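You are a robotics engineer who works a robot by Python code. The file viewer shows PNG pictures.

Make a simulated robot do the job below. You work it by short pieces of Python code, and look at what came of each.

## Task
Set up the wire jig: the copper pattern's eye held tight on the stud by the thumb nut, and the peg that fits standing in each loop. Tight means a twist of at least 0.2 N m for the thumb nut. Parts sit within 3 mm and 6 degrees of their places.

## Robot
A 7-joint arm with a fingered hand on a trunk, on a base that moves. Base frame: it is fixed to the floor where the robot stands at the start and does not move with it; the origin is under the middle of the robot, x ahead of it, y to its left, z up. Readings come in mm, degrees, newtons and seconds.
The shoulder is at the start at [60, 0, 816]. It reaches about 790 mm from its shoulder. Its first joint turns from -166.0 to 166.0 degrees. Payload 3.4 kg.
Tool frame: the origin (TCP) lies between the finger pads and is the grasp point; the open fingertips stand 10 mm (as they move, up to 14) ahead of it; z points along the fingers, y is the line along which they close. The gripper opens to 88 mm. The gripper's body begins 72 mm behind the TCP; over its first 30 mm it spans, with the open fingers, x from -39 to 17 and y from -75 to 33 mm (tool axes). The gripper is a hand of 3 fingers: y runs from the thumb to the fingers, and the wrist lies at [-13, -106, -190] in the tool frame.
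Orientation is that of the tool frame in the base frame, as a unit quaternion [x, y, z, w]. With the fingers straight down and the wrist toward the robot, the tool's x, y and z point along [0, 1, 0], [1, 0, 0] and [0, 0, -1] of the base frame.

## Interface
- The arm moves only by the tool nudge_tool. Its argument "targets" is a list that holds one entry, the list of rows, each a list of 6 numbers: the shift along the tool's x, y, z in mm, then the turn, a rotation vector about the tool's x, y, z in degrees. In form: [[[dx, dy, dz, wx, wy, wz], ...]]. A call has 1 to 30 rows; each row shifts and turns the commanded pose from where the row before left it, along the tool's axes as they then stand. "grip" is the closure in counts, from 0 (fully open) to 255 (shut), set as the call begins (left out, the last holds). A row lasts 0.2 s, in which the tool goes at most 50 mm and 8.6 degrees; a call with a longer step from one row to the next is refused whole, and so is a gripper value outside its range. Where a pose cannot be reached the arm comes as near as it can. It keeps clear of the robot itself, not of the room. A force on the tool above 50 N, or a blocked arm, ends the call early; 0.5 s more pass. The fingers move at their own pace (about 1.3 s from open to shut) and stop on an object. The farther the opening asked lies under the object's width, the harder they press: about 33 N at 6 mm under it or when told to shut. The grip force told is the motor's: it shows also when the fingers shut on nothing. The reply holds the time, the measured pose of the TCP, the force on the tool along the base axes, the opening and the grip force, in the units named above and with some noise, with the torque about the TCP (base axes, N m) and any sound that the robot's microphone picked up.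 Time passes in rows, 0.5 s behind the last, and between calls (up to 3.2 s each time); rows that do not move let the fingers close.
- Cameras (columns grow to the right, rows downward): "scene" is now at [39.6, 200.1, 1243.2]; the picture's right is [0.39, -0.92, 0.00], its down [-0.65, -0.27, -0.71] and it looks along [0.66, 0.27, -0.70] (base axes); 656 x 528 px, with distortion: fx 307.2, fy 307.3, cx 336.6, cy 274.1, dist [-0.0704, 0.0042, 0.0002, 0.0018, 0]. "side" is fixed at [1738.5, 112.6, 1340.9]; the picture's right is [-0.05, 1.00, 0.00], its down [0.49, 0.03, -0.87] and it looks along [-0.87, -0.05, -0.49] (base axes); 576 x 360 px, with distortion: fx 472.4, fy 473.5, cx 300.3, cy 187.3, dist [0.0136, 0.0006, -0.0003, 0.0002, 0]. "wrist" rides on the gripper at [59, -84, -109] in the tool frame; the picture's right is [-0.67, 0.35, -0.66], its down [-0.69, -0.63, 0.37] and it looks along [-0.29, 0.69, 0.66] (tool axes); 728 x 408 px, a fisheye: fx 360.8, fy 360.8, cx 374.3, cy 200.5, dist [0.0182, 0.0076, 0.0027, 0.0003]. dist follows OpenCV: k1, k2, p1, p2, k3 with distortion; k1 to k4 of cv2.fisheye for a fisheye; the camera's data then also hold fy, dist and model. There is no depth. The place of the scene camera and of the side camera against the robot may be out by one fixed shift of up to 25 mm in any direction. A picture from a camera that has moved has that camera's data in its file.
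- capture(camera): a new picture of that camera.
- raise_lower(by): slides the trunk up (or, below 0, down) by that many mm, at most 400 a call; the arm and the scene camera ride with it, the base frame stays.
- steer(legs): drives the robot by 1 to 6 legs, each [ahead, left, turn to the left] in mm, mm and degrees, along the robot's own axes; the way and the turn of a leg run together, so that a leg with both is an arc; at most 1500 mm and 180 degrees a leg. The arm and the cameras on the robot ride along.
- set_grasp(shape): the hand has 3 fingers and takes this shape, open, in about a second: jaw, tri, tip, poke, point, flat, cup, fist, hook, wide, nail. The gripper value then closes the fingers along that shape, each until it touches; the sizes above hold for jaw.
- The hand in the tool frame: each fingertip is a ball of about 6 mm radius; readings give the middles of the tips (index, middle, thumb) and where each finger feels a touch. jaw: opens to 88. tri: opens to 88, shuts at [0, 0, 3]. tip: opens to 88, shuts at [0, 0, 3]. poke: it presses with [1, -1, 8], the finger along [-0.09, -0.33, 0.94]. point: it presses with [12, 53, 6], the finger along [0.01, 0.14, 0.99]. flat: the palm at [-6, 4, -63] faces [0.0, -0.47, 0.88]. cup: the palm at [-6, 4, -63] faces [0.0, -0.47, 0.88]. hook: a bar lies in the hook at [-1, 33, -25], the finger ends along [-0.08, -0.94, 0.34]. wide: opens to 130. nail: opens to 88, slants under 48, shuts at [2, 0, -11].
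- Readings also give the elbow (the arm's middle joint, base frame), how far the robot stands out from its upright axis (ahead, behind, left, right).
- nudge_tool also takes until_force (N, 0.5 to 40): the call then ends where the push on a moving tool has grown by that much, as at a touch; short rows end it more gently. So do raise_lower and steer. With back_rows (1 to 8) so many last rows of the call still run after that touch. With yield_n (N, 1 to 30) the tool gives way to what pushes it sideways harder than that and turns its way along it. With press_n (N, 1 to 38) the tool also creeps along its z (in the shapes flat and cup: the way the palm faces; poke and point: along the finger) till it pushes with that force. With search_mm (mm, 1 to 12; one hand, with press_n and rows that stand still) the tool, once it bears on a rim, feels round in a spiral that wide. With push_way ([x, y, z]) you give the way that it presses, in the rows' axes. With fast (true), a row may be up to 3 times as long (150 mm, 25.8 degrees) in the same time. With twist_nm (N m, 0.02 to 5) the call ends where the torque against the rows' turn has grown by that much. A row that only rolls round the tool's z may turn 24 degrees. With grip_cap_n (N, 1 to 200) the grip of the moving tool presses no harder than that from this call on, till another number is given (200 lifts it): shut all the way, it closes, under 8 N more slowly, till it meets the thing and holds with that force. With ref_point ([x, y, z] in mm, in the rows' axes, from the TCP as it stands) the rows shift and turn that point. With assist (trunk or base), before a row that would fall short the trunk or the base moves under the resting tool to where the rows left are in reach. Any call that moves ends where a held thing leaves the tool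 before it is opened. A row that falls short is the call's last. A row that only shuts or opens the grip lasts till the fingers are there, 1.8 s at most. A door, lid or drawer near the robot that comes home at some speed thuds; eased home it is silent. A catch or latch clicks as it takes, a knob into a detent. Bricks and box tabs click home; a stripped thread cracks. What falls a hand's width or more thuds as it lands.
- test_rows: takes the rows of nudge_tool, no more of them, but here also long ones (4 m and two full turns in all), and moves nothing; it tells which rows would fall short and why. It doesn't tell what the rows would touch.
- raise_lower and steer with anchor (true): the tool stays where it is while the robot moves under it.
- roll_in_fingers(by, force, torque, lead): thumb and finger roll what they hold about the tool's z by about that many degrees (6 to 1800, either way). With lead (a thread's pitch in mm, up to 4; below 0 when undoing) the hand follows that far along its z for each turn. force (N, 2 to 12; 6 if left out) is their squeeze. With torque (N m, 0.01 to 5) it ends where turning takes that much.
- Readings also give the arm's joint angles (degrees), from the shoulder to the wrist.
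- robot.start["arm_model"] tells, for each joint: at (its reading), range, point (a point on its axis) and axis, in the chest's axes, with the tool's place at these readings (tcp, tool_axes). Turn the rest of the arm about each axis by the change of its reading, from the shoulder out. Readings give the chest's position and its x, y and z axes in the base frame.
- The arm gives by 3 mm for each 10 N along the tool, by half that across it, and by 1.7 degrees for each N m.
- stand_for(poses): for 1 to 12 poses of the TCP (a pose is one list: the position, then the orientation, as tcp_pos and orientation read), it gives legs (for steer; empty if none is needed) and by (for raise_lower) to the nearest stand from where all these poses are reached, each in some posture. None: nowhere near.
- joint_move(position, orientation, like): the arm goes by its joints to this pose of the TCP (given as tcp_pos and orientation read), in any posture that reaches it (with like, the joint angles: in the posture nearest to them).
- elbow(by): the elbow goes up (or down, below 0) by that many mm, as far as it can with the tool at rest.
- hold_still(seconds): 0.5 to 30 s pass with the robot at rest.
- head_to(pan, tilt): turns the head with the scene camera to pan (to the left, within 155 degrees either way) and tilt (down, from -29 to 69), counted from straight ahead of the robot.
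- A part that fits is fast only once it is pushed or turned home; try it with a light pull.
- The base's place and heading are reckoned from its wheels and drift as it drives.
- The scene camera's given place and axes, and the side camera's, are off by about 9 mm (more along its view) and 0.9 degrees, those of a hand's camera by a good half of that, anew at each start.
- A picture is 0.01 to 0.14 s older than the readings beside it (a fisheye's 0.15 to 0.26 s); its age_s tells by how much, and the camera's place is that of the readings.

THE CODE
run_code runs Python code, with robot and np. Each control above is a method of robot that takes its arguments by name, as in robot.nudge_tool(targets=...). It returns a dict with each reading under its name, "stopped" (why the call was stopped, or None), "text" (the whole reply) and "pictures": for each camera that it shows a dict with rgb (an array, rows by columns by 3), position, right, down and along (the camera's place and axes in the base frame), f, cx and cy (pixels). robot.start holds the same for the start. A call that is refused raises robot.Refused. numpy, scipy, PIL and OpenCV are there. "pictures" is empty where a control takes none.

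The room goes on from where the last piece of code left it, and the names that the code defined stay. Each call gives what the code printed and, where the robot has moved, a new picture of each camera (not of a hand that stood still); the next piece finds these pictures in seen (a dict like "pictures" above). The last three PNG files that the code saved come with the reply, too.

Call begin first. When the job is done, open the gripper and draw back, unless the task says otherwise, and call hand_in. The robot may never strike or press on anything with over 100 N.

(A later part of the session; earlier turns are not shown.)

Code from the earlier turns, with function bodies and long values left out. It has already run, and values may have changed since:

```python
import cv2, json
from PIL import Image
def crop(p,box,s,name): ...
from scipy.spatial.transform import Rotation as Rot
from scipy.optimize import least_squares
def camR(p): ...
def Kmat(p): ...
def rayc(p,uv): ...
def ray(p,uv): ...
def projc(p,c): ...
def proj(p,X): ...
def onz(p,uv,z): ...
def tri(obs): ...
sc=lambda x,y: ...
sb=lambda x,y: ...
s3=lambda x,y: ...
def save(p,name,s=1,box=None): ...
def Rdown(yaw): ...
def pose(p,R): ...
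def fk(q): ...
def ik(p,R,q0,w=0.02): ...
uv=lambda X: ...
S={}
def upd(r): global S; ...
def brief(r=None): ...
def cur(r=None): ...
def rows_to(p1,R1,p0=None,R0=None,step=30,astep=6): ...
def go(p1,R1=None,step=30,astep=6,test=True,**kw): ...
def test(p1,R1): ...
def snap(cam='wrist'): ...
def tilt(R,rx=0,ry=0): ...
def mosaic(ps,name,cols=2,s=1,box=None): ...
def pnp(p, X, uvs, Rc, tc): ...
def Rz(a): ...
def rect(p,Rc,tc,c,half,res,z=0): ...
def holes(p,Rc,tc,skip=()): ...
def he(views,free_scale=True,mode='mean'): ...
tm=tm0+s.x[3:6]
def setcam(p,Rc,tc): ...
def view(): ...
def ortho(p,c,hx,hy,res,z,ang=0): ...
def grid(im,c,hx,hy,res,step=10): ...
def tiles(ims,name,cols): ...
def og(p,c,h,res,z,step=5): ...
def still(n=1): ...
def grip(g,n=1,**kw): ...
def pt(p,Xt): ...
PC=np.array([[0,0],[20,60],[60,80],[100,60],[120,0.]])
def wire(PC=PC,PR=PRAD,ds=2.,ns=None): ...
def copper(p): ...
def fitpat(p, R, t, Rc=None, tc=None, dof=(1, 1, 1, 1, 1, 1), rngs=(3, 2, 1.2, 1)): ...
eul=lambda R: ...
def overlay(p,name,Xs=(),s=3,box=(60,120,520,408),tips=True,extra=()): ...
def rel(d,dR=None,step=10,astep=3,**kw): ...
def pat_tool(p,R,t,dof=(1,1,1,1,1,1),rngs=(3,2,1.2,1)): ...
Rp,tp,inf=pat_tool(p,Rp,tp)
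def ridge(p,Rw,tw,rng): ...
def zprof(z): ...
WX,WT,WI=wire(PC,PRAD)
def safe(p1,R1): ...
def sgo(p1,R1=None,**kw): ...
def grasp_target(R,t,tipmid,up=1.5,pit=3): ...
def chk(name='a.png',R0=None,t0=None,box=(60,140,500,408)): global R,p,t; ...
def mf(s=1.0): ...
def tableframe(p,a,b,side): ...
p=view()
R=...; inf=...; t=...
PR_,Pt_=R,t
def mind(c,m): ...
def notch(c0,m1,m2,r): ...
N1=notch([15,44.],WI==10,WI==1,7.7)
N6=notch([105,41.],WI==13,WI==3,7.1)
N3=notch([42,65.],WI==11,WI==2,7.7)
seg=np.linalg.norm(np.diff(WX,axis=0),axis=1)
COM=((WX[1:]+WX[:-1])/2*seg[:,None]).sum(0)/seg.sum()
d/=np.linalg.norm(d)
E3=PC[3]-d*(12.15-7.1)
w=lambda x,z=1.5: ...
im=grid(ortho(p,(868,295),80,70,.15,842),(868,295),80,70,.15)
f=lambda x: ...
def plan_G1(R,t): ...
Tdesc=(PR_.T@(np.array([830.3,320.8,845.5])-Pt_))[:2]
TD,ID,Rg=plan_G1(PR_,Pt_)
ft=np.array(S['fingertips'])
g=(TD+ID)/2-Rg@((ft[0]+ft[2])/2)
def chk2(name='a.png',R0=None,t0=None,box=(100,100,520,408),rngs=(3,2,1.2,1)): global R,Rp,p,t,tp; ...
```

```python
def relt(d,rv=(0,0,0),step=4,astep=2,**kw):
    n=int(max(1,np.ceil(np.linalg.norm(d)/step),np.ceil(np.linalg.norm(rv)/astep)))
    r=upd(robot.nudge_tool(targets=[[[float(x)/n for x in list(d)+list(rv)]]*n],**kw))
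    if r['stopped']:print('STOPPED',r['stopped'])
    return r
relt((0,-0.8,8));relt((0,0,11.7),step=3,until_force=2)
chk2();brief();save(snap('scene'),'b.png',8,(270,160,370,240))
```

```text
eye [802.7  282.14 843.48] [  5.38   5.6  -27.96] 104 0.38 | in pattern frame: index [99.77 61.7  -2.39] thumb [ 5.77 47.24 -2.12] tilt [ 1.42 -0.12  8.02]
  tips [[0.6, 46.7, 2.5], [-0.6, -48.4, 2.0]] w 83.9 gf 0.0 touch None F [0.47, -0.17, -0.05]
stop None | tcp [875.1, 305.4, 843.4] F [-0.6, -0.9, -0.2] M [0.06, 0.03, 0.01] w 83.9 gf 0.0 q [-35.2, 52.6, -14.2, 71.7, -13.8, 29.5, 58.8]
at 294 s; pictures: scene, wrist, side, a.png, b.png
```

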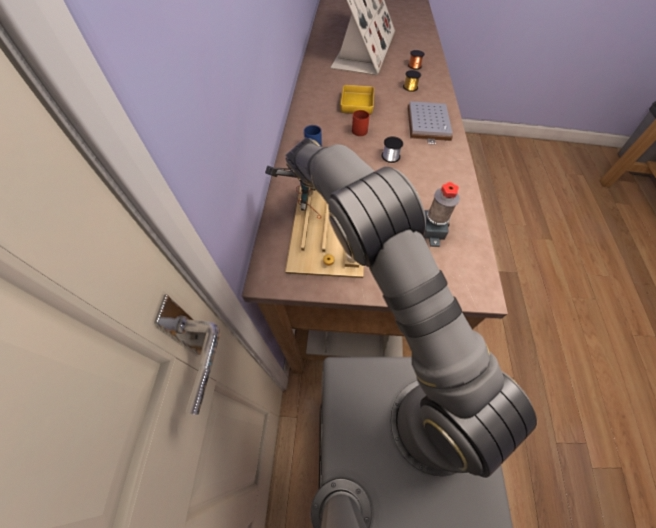

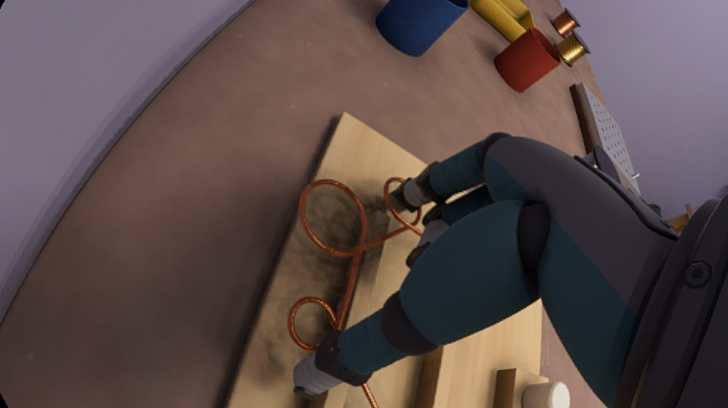

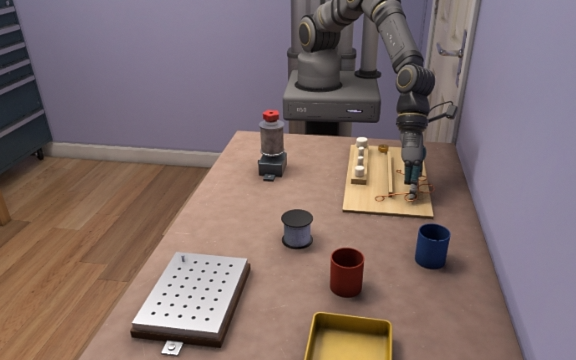

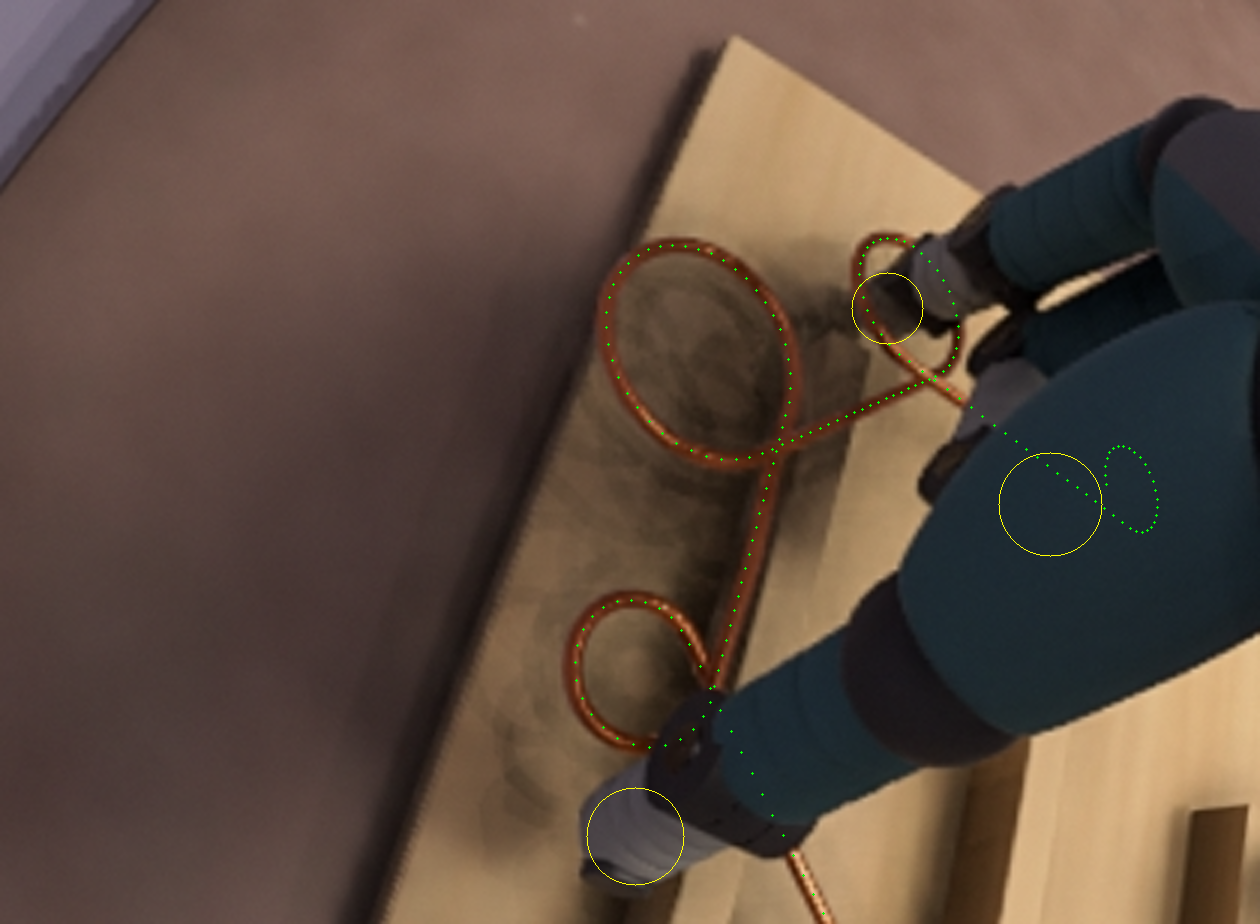

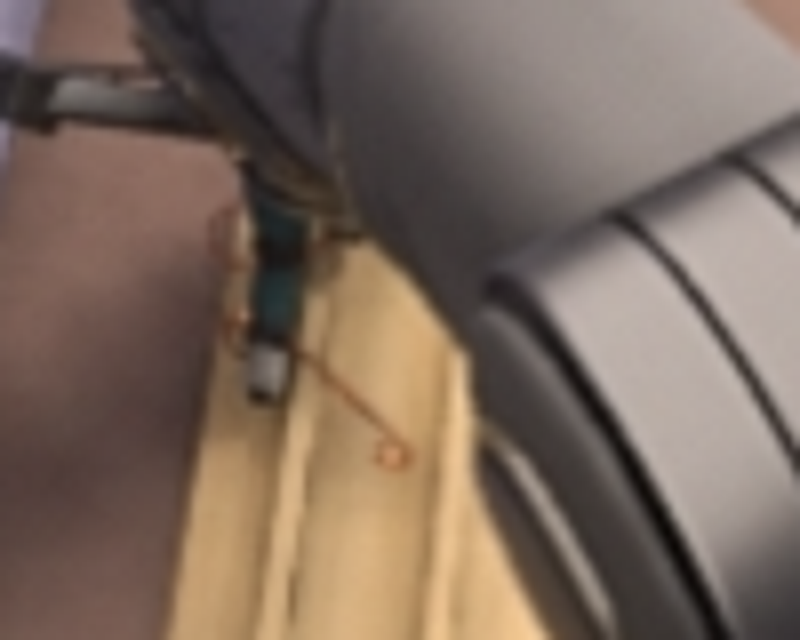

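```python
ims=[]
for g_ in (28,40,52):
    grip(g_,2,grip_cap_n=3);relt((0,2,0),step=1);ims.append(chk2(None,box=(260,150,460,408)))
tiles(ims,'a.png',3)
```

```text
eye [801.22 282.19 845.96] [  4.76   5.47 -27.86] 105 0.4 | in pattern frame: index [96.35 59.77 -4.31] thumb [11.73 47.53 -2.47] tilt [ 2.19 -0.03  7.91]
  tips [[-0.4, 40.4, 4.5], [-0.8, -45.1, 2.6]] w 79.9 gf 3.4 touch [[1.9, 33.6, -2.3], None, [2.2, -40.4, 0.7]] F [0.32, -1.43, 1.08]
eye [804.4  286.73 846.28] [  2.59   4.49 -30.18] 107 0.4 | in pattern frame: index [95.92 59.67 -4.88] thumb [12.07 45.19 -3.19] tilt [ 4.19  0.7  10.1 ]
  tips [[-0.7, 40.3, 4.3], [-0.2, -44.8, 3.7]] w 78.5 gf 3.5 touch [[3.4, 33.5, -3.0], None, [5.2, -39.2, 0.3]] F [-0.09, -0.46, 0.27]
eye [805.38 287.14 844.97] [  5.54   4.48 -30.55] 108 0.39 | in pattern frame: index [94.15 58.85 -6.22] thumb [16.81 44.46 -3.97] tilt [ 1.28  1.28 10.46]
  tips [[0.1, 39.0, 4.2], [0.0, -39.7, 3.7]] w 69.1 gf 1.0 touch [[2.7, 33.7, -4.1], None, [0.1, -36.0, 0.1]] F [0.11, 0.12, 0.05]
at 300 s; pictures: scene, wrist, side, a.png
```

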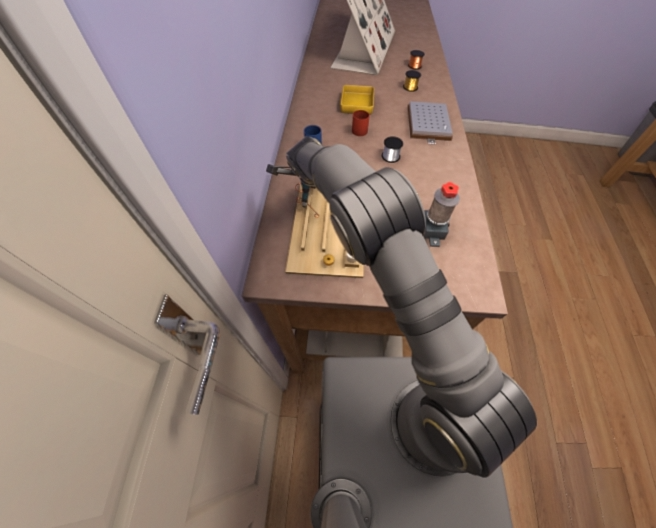

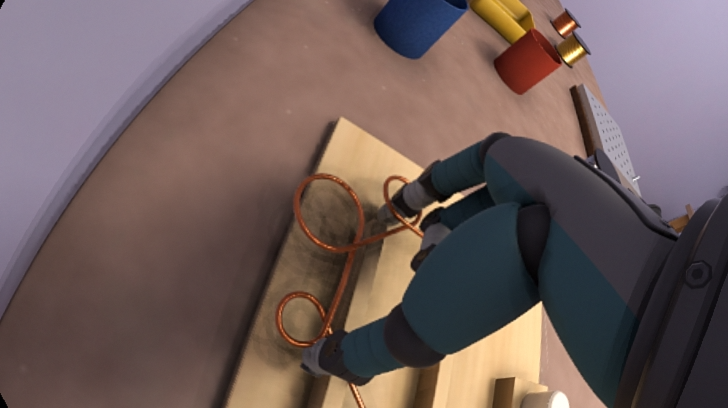

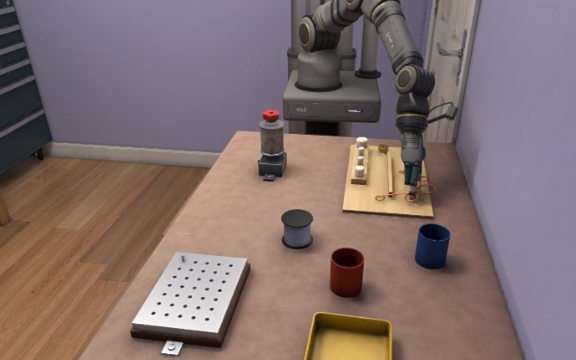

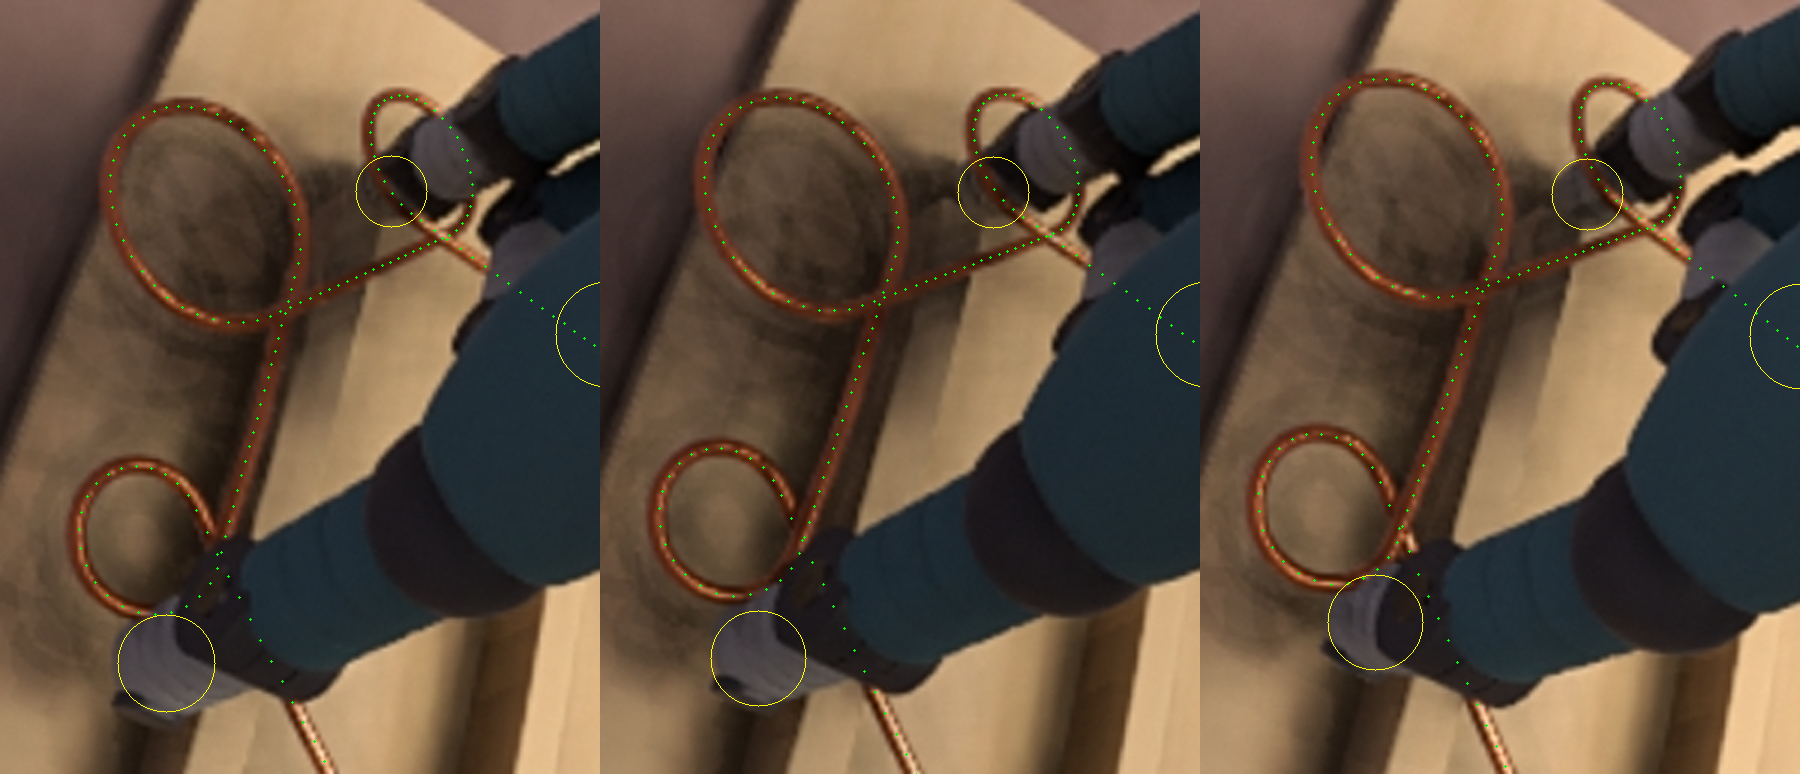

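```python
grip(64,3,grip_cap_n=3);chk2(None)
relt((0,0,-8),step=2);chk2(None)
relt((0,0,-12),step=3);chk2(None)
for i in range(3):
    upd(robot.hold_still(seconds=4));chk2()
save(snap('side'),'b.png',8,(350,130,460,220))
```

```text
eye [805.65 286.31 844.91] [  6.23   4.31 -30.23] 106 0.32 | in pattern frame: index [92.93 58.9  -6.44] thumb [16.87 44.91 -2.88] tilt [ 0.65  1.53 10.11]
  tips [[0.4, 38.1, 3.5], [0.0, -39.3, 2.0]] w 63.4 gf 0.8 touch [[1.5, 33.9, -5.0], None, [-0.7, -36.7, -0.4]] F [0.07, -0.09, 0.04]
eye [807.05 284.27 852.98] [  6.16   4.4  -30.33] 106 0.35 | in pattern frame: index [93.06 58.99 -6.62] thumb [17.03 44.84 -3.2 ] tilt [ 0.7   1.43 10.23]
  tips [[0.4, 38.1, 3.5], [0.0, -39.3, 2.0]] w 63.4 gf 0.7 touch [[0.8, 33.8, -5.1], None, [-0.3, -36.1, -0.3]] F [-0.08, 0.62, -0.48]
eye [806.55 283.08 865.26] [  6.16   4.36 -30.3 ] 106 0.36 | in pattern frame: index [93.05 58.96 -6.61] thumb [17.   44.88 -3.13] tilt [ 0.69  1.46 10.18]
  tips [[0.4, 38.1, 3.5], [0.0, -39.3, 2.0]] w 63.4 gf 0.9 touch [[0.5, 34.2, -4.8], None, [-0.3, -36.0, -0.4]] F [0.25, -0.12, -0.21]
eye [806.53 283.06 865.33] [  6.15   4.39 -30.32] 106 0.34 | in pattern frame: index [93.06 58.97 -6.62] thumb [17.02 44.86 -3.18] tilt [ 0.69  1.44 10.21]
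  tips [[0.4, 38.1, 3.5], [0.0, -39.3, 2.0]] w 63.4 gf 0.9 touch [[1.1, 32.9, -5.2], None, [0.2, -35.9, 0.6]] F [-0.16, 0.04, -0.08]
eye [806.51 283.06 865.38] [  6.16   4.4  -30.3 ] 106 0.4 | in pattern frame: index [93.1  58.96 -6.67] thumb [17.06 44.86 -3.24] tilt [ 0.68  1.43 10.19]
  tips [[0.4, 38.1, 3.5], [0.0, -39.3, 2.0]] w 63.4 gf 0.6 touch [[1.4, 33.5, -5.4], None, [-0.3, -36.4, -0.1]] F [-0.03, -0.43, 0.22]
eye [806.54 283.02 865.32] [  6.14   4.38 -30.31] 106 0.36 | in pattern frame: index [93.04 58.98 -6.62] thumb [17.   44.88 -3.17] tilt [ 0.71  1.45 10.2 ]
  tips [[0.4, 38.1, 3.5], [0.0, -39.3, 2.0]] w 63.4 gf 0.7 touch [[0.6, 33.5, -5.8], None, [-0.4, -35.6, -0.1]] F [0.06, -0.02, 0.02]
at 319 s; pictures: scene, wrist, side, a.png, b.png
```

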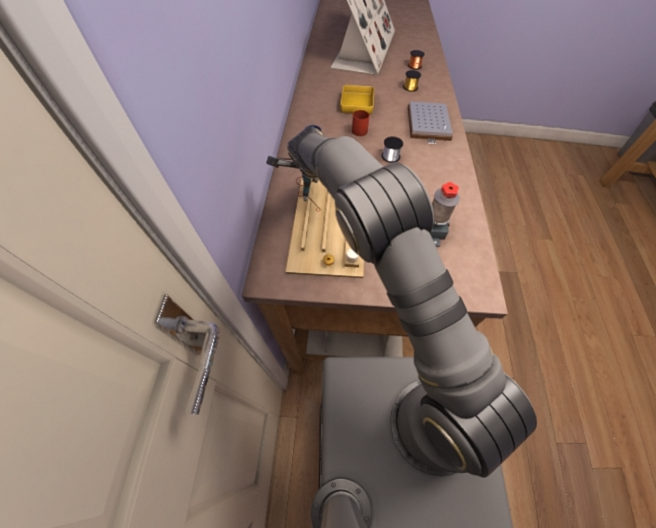

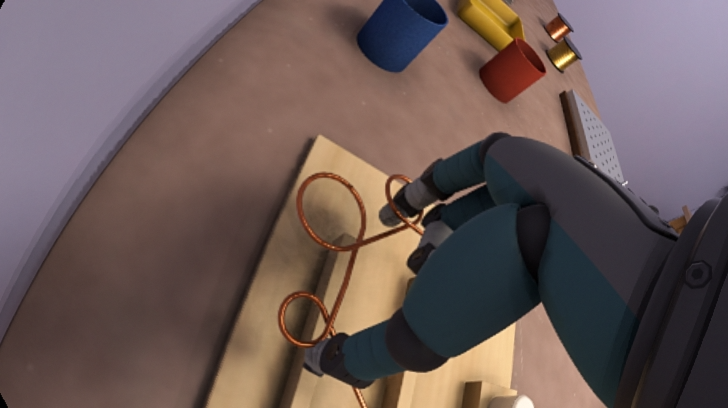

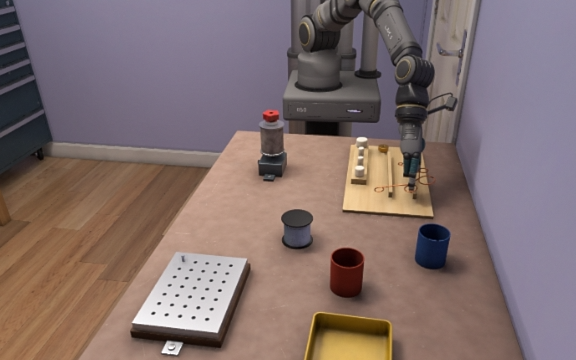

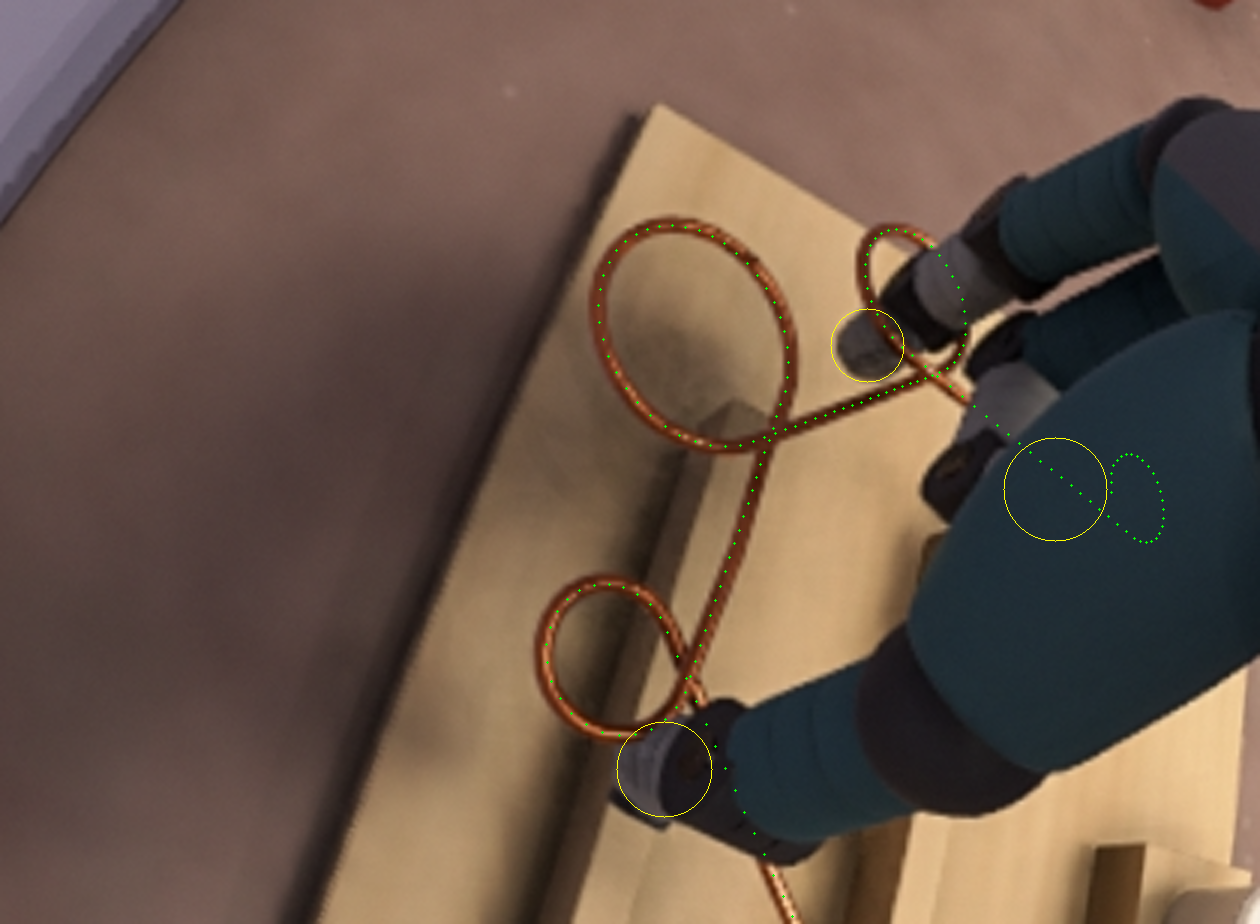

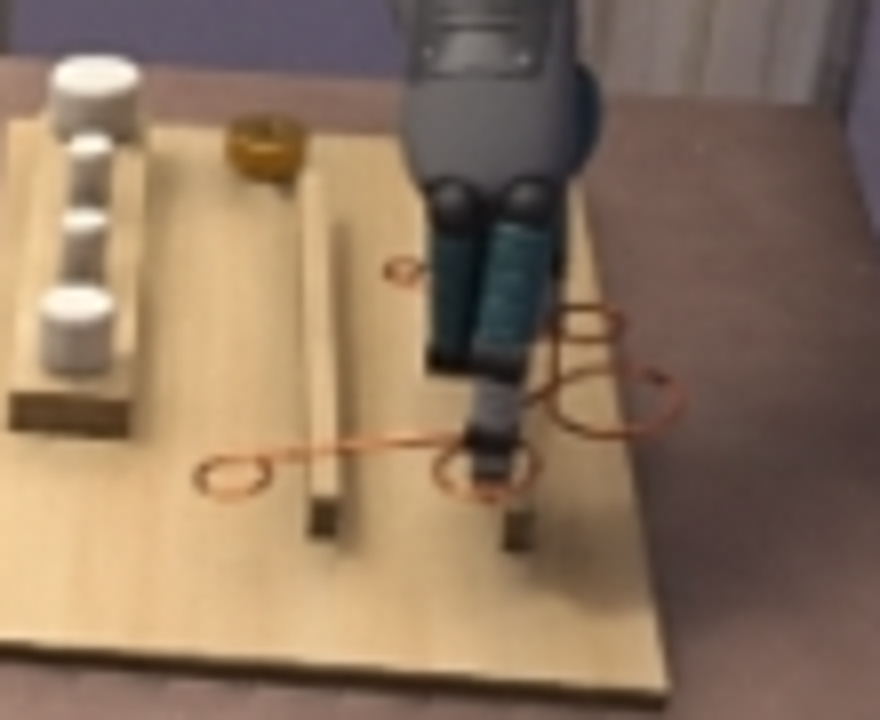

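```python
grip(76,3,grip_cap_n=3);chk2(None)
upd(robot.hold_still(seconds=4));chk2(None)
upd(robot.nudge_tool(targets=[[[0,0,-15,0,0,0],[0,0,15,0,0,0],[-15,0,0,0,0,0],[15,0,0,0,0,0],[0,-15,0,0,0,0],[0,15,0,0,0,0]]]));chk2(None)
upd(robot.hold_still(seconds=6));chk2();
```

```text
eye [806.93 281.54 866.28] [  3.58   2.55 -29.26] 106 0.36 | in pattern frame: index [91.43 56.67 -6.67] thumb [18.43 45.24 -2.55] tilt [3.58 2.71 9.1 ]
  tips [[-1.0, 36.2, 2.3], [-0.7, -37.8, 1.7]] w 62.7 gf 2.6 touch [[2.2, 33.4, -5.5], None, [-0.7, -35.1, 0.1]] F [-0.04, -0.24, -0.17]
eye [806.94 281.5  866.17] [  3.63   2.52 -29.26] 106 0.35 | in pattern frame: index [91.41 56.67 -6.65] thumb [18.41 45.24 -2.48] tilt [3.54 2.75 9.1 ]
  tips [[-1.0, 36.2, 2.3], [-0.7, -37.8, 1.7]] w 62.7 gf 3.2 touch [[1.7, 33.3, -6.3], None, [-1.2, -34.9, -0.1]] F [0.05, 0.08, 0.03]
eye [807.58 280.65 865.2 ] [  3.4    2.38 -29.28] 106 0.31 | in pattern frame: index [91.34 56.68 -6.69] thumb [18.36 45.25 -2.34] tilt [3.7  2.89 9.11]
  tips [[-1.0, 36.2, 2.3], [-0.7, -37.8, 1.7]] w 62.7 gf 3.0 touch [[1.8, 34.3, -6.3], None, [-1.2, -34.6, -0.2]] F [0.16, -0.03, 0.2]
eye [807.55 281.01 865.71] [  2.15   0.52 -29.61] 106 0.29 | in pattern frame: index [89.89 57.51 -9.68] thumb [18.05 44.55 -2.86] tilt [5.24 4.54 9.45]
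  tips [[-0.3, 35.2, 3.2], [-1.2, -38.1, 2.1]] w 61.0 gf 1.7 touch [[1.7, 33.8, -7.3], None, [-0.9, -35.2, 0.1]] F [0.04, 0.01, -0.03]
at 334 s; pictures: scene, wrist, side, a.png
```

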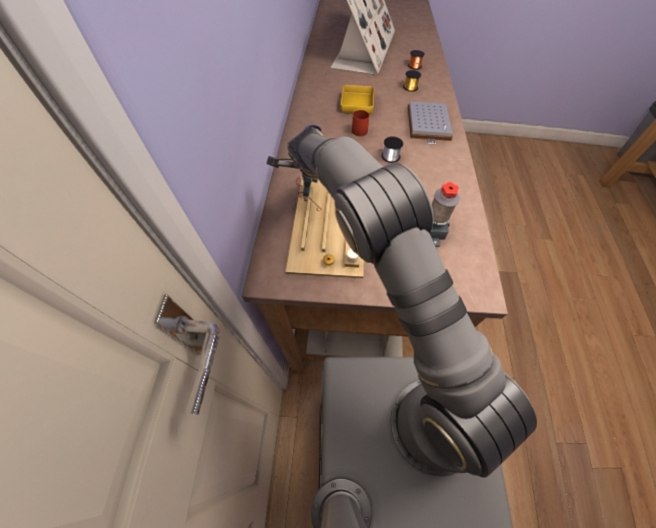

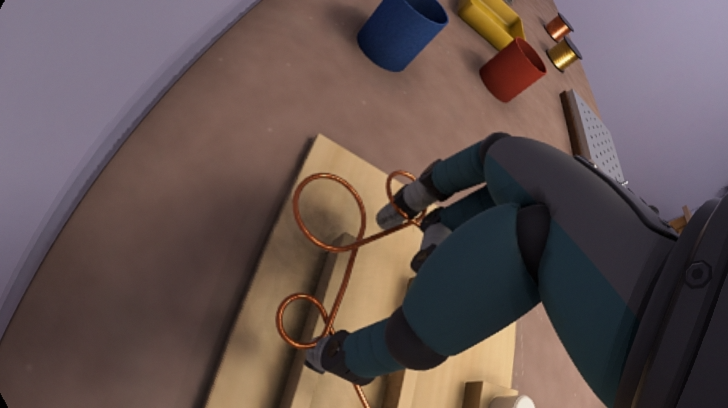

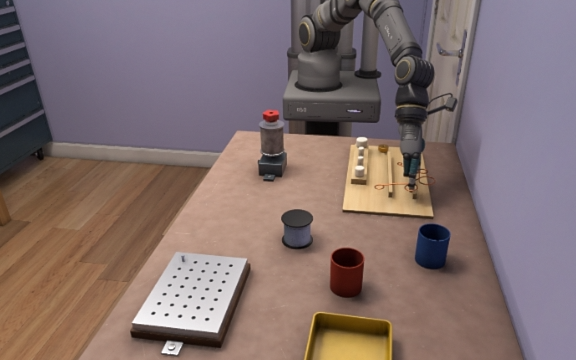

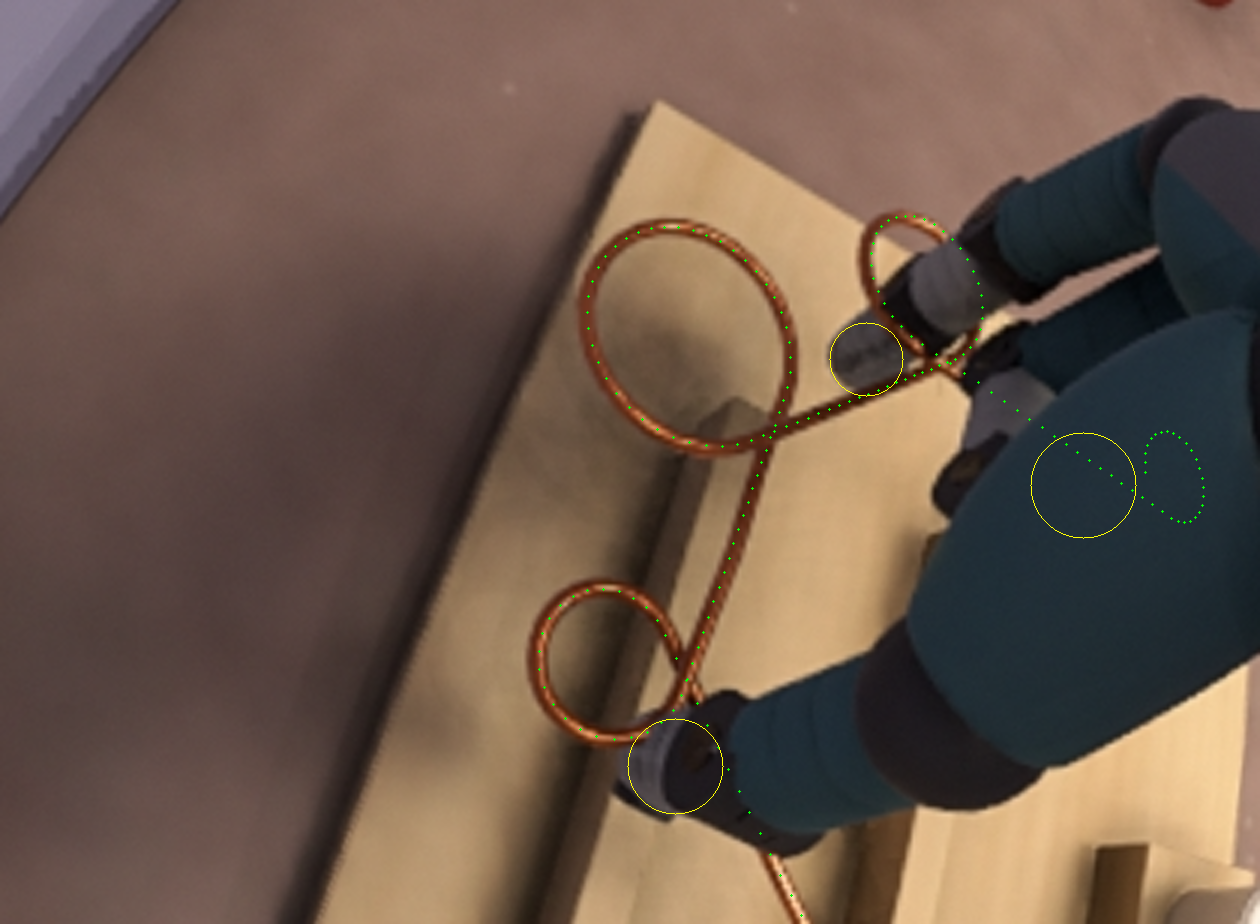

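```python
def inhand(name='a.png'):
    global R,t
    r=upd(robot.hold_still(seconds=0.5));p0,R0=cur();return chk2(name,R0=R0@Rp,t0=p0+R0@tp)
inhand(None)
rel((0,-30,60),step=10);rel((-30,-100,130),step=15)
p0,R0=cur();h=S['robot x, y, heading'];tgt=np.array([h[0]+540*np.cos(np.radians(h[2])),h[1]+540*np.sin(np.radians(h[2])),1070])
sgo(tgt,R0,step=15);inhand();brief()
```

```text
eye [807.45 281.31 865.85] [  3.51   2.05 -29.78] 107 0.34 | in pattern frame: index [90.33 57.3  -7.4 ] thumb [17.31 44.08 -3.52] tilt [3.64 3.27 9.58]
  tips [[-0.4, 35.3, 1.8], [-1.3, -39.0, 2.1]] w 60.1 gf 0.9 touch [[0.6, 34.1, -6.9], None, [-0.3, -35.7, 0.3]] F [0.27, 0.09, -0.41]
eye [ 718.84   58.16 1070.21] [  3.48   2.13 -29.78] 104 0.36 | in pattern frame: index [90.18 57.34 -7.59] thumb [17.18 44.01 -3.85] tilt [3.85 3.16 9.67]
  tips [[-0.4, 35.3, 1.8], [-1.3, -39.0, 2.1]] w 60.1 gf 0.4 touch [[1.4, 34.1, -7.4], None, [0.5, -35.7, -0.4]] F [0.02, -0.17, -0.02]
stop None | tcp [792.6, 74.6, 1066.6] F [-0.3, -1.1, 0.0] M [0.03, -0.02, -0.01] w 60.1 gf 0.4 q [-8.2, 9.0, -10.9, 94.2, 0.0, 44.0, 17.1]
at 343 s; pictures: scene, wrist, side, a.png
```

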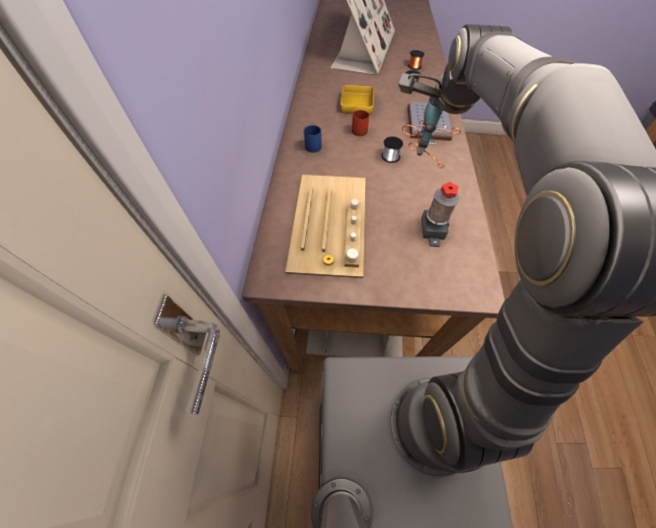

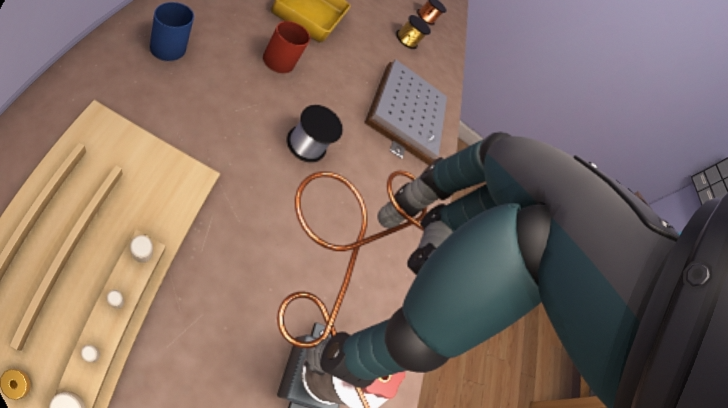

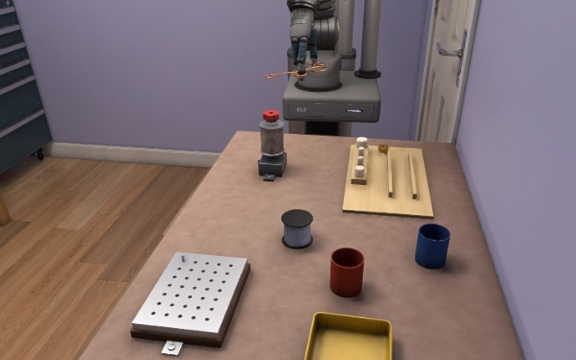

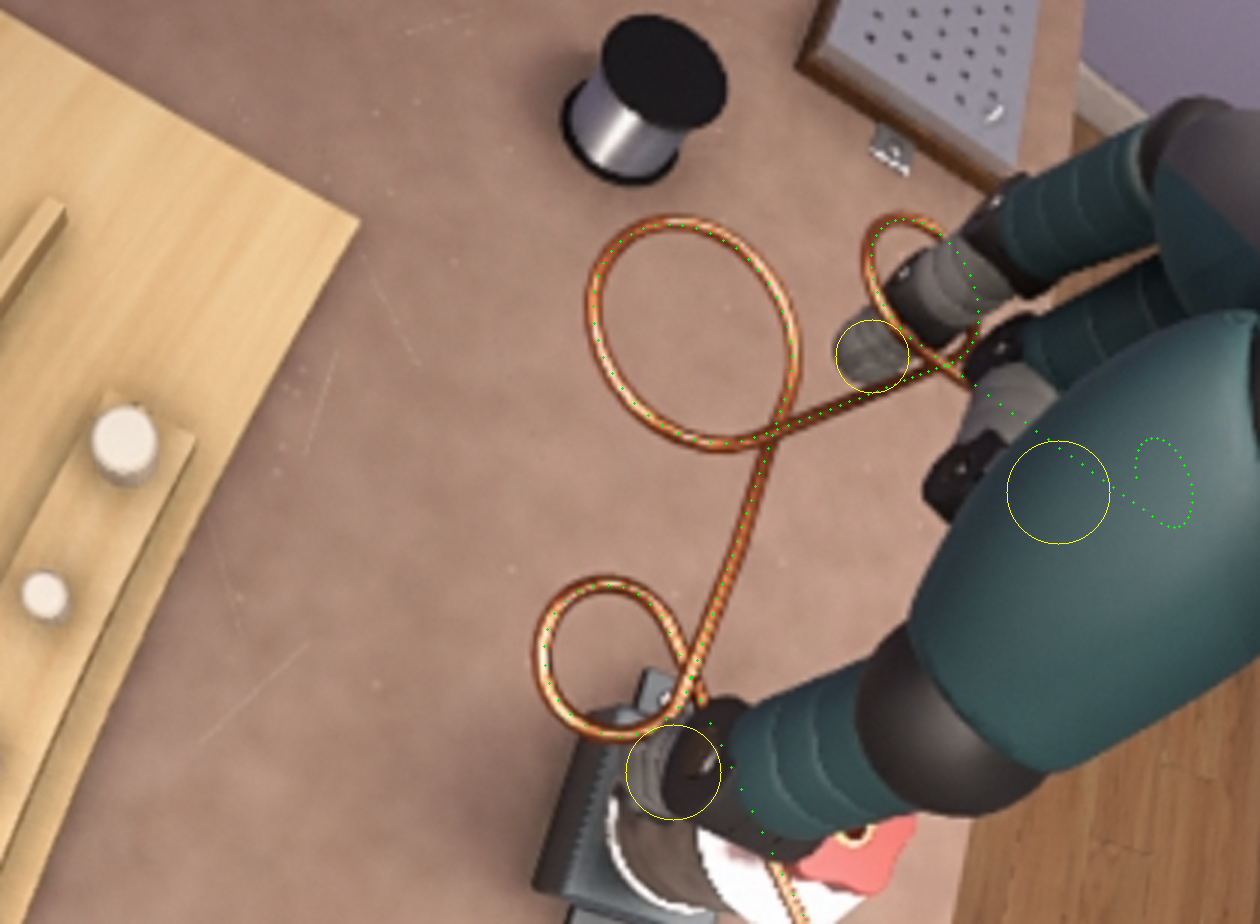

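```python
grip(87,3,grip_cap_n=1.5);inhand(None);upd(robot.hold_still(seconds=4));inhand(None)
r=upd(robot.steer(legs=[[-125,-55,0]]));print(r['stopped'],r['robot x, y, heading']);inhand(None)
r=upd(robot.steer(legs=[[0,-400,42.5]]));print(r['stopped'],r['robot x, y, heading']);inhand()
```

```text
eye [ 718.94   57.72 1070.47] [  2.17   1.66 -29.48] 104 0.36 | in pattern frame: index [90.11 57.89 -9.65] thumb [17.86 44.27 -4.23] tilt [5.23 3.39 9.43]
  tips [[-0.1, 35.5, 4.2], [-1.6, -38.2, 3.0]] w 64.0 gf 1.7 touch [[1.2, 33.5, -6.4], None, [-0.6, -34.9, 0.0]] F [0.03, -0.29, -0.19]
eye [ 718.96   57.62 1070.58] [  2.08   1.73 -29.46] 103 0.37 | in pattern frame: index [90.09 57.91 -9.56] thumb [17.83 44.29 -4.25] tilt [5.31 3.31 9.42]
  tips [[-0.1, 35.5, 4.2], [-1.6, -38.2, 3.0]] w 64.0 gf 1.8 touch [[0.9, 34.0, -7.1], None, [-1.1, -35.1, -0.3]] F [0.14, 0.1, 0.25]
None [119.6, 59.2, -3.8]
eye [ 588.4    10.11 1069.67] [  2.59   1.65 -29.73] 98 0.33 | in pattern frame: index [90.2  57.78 -9.65] thumb [17.98 44.05 -4.11] tilt [4.79 3.48 9.52]
  tips [[-0.1, 35.5, 4.2], [-1.6, -38.2, 3.0]] w 64.0 gf 1.4 touch [[1.0, 34.0, -7.0], None, [-1.1, -34.9, 0.7]] F [-0.12, -0.07, -0.22]
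None [244.3, -308.5, 38.4]
eye [ 624.02  -34.84 1070.56] [ 2.57  1.59 12.26] 100 0.4 | in pattern frame: index [89.93 57.66 -9.54] thumb [17.7  43.98 -3.92] tilt [4.77 3.54 9.48]
  tips [[-0.1, 35.5, 4.2], [-1.6, -38.2, 3.0]] w 64.0 gf 1.4 touch [[0.1, 33.9, -7.0], None, [-1.6, -35.2, 0.0]] F [-0.17, -0.05, -0.32]
at 356 s; pictures: scene, wrist, side, a.png
```

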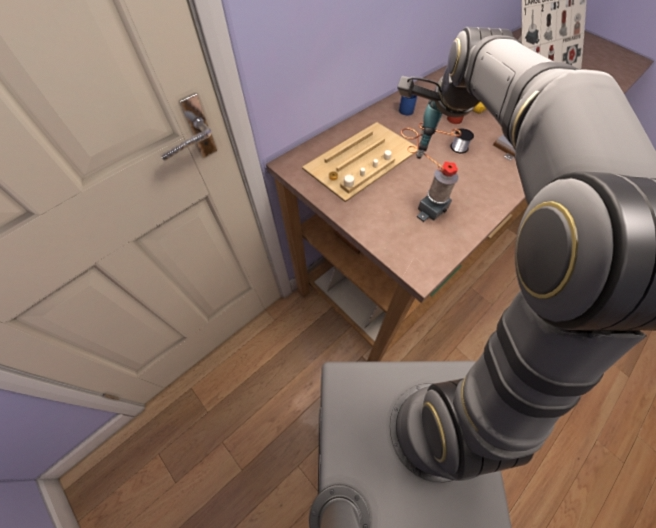

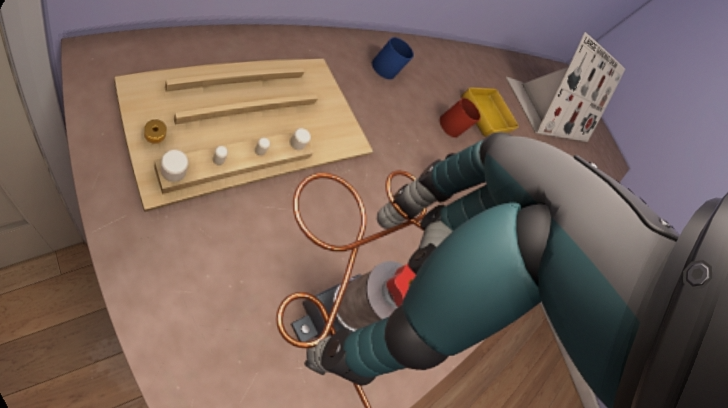

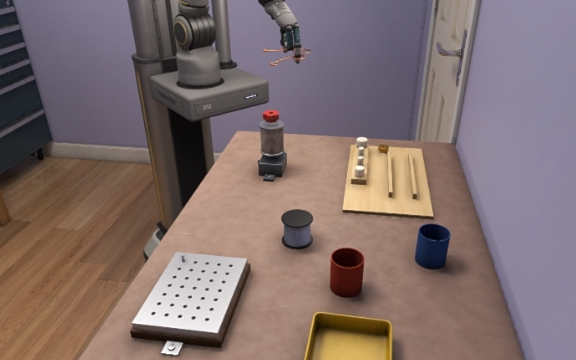

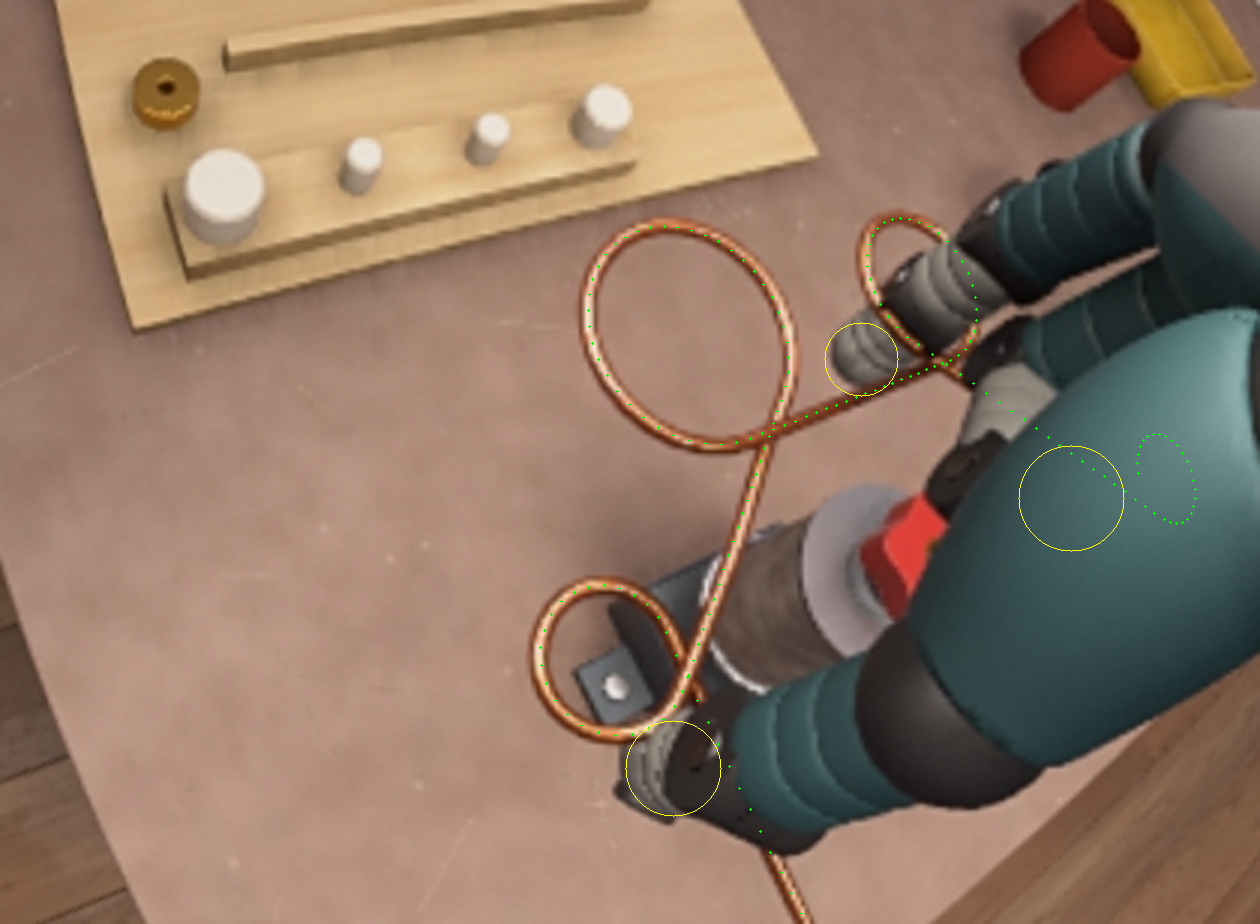

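```python
r=upd(robot.steer(legs=[[0,-410,43.5],[0,-150,0]]));print(r['stopped'],r['robot x, y, heading']);inhand(None)
p=snap('scene');save(p,'a.png',2)
```

```text
None [737.3, -523.2, 81.8]
eye [ 826.95  -65.3  1068.47] [ 2.08  1.1  55.81] 98 0.35 | in pattern frame: index [89.32 57.68 -8.96] thumb [17.12 44.07 -2.88] tilt [5.35 3.91 9.42]
  tips [[-0.1, 35.5, 4.2], [-1.6, -38.2, 3.0]] w 64.0 gf 1.5 touch [[0.9, 33.6, -7.1], None, [-0.9, -34.8, 0.6]] F [-0.13, -0.07, -0.04]
at 361 s; pictures: scene, wrist, side, a.png
```

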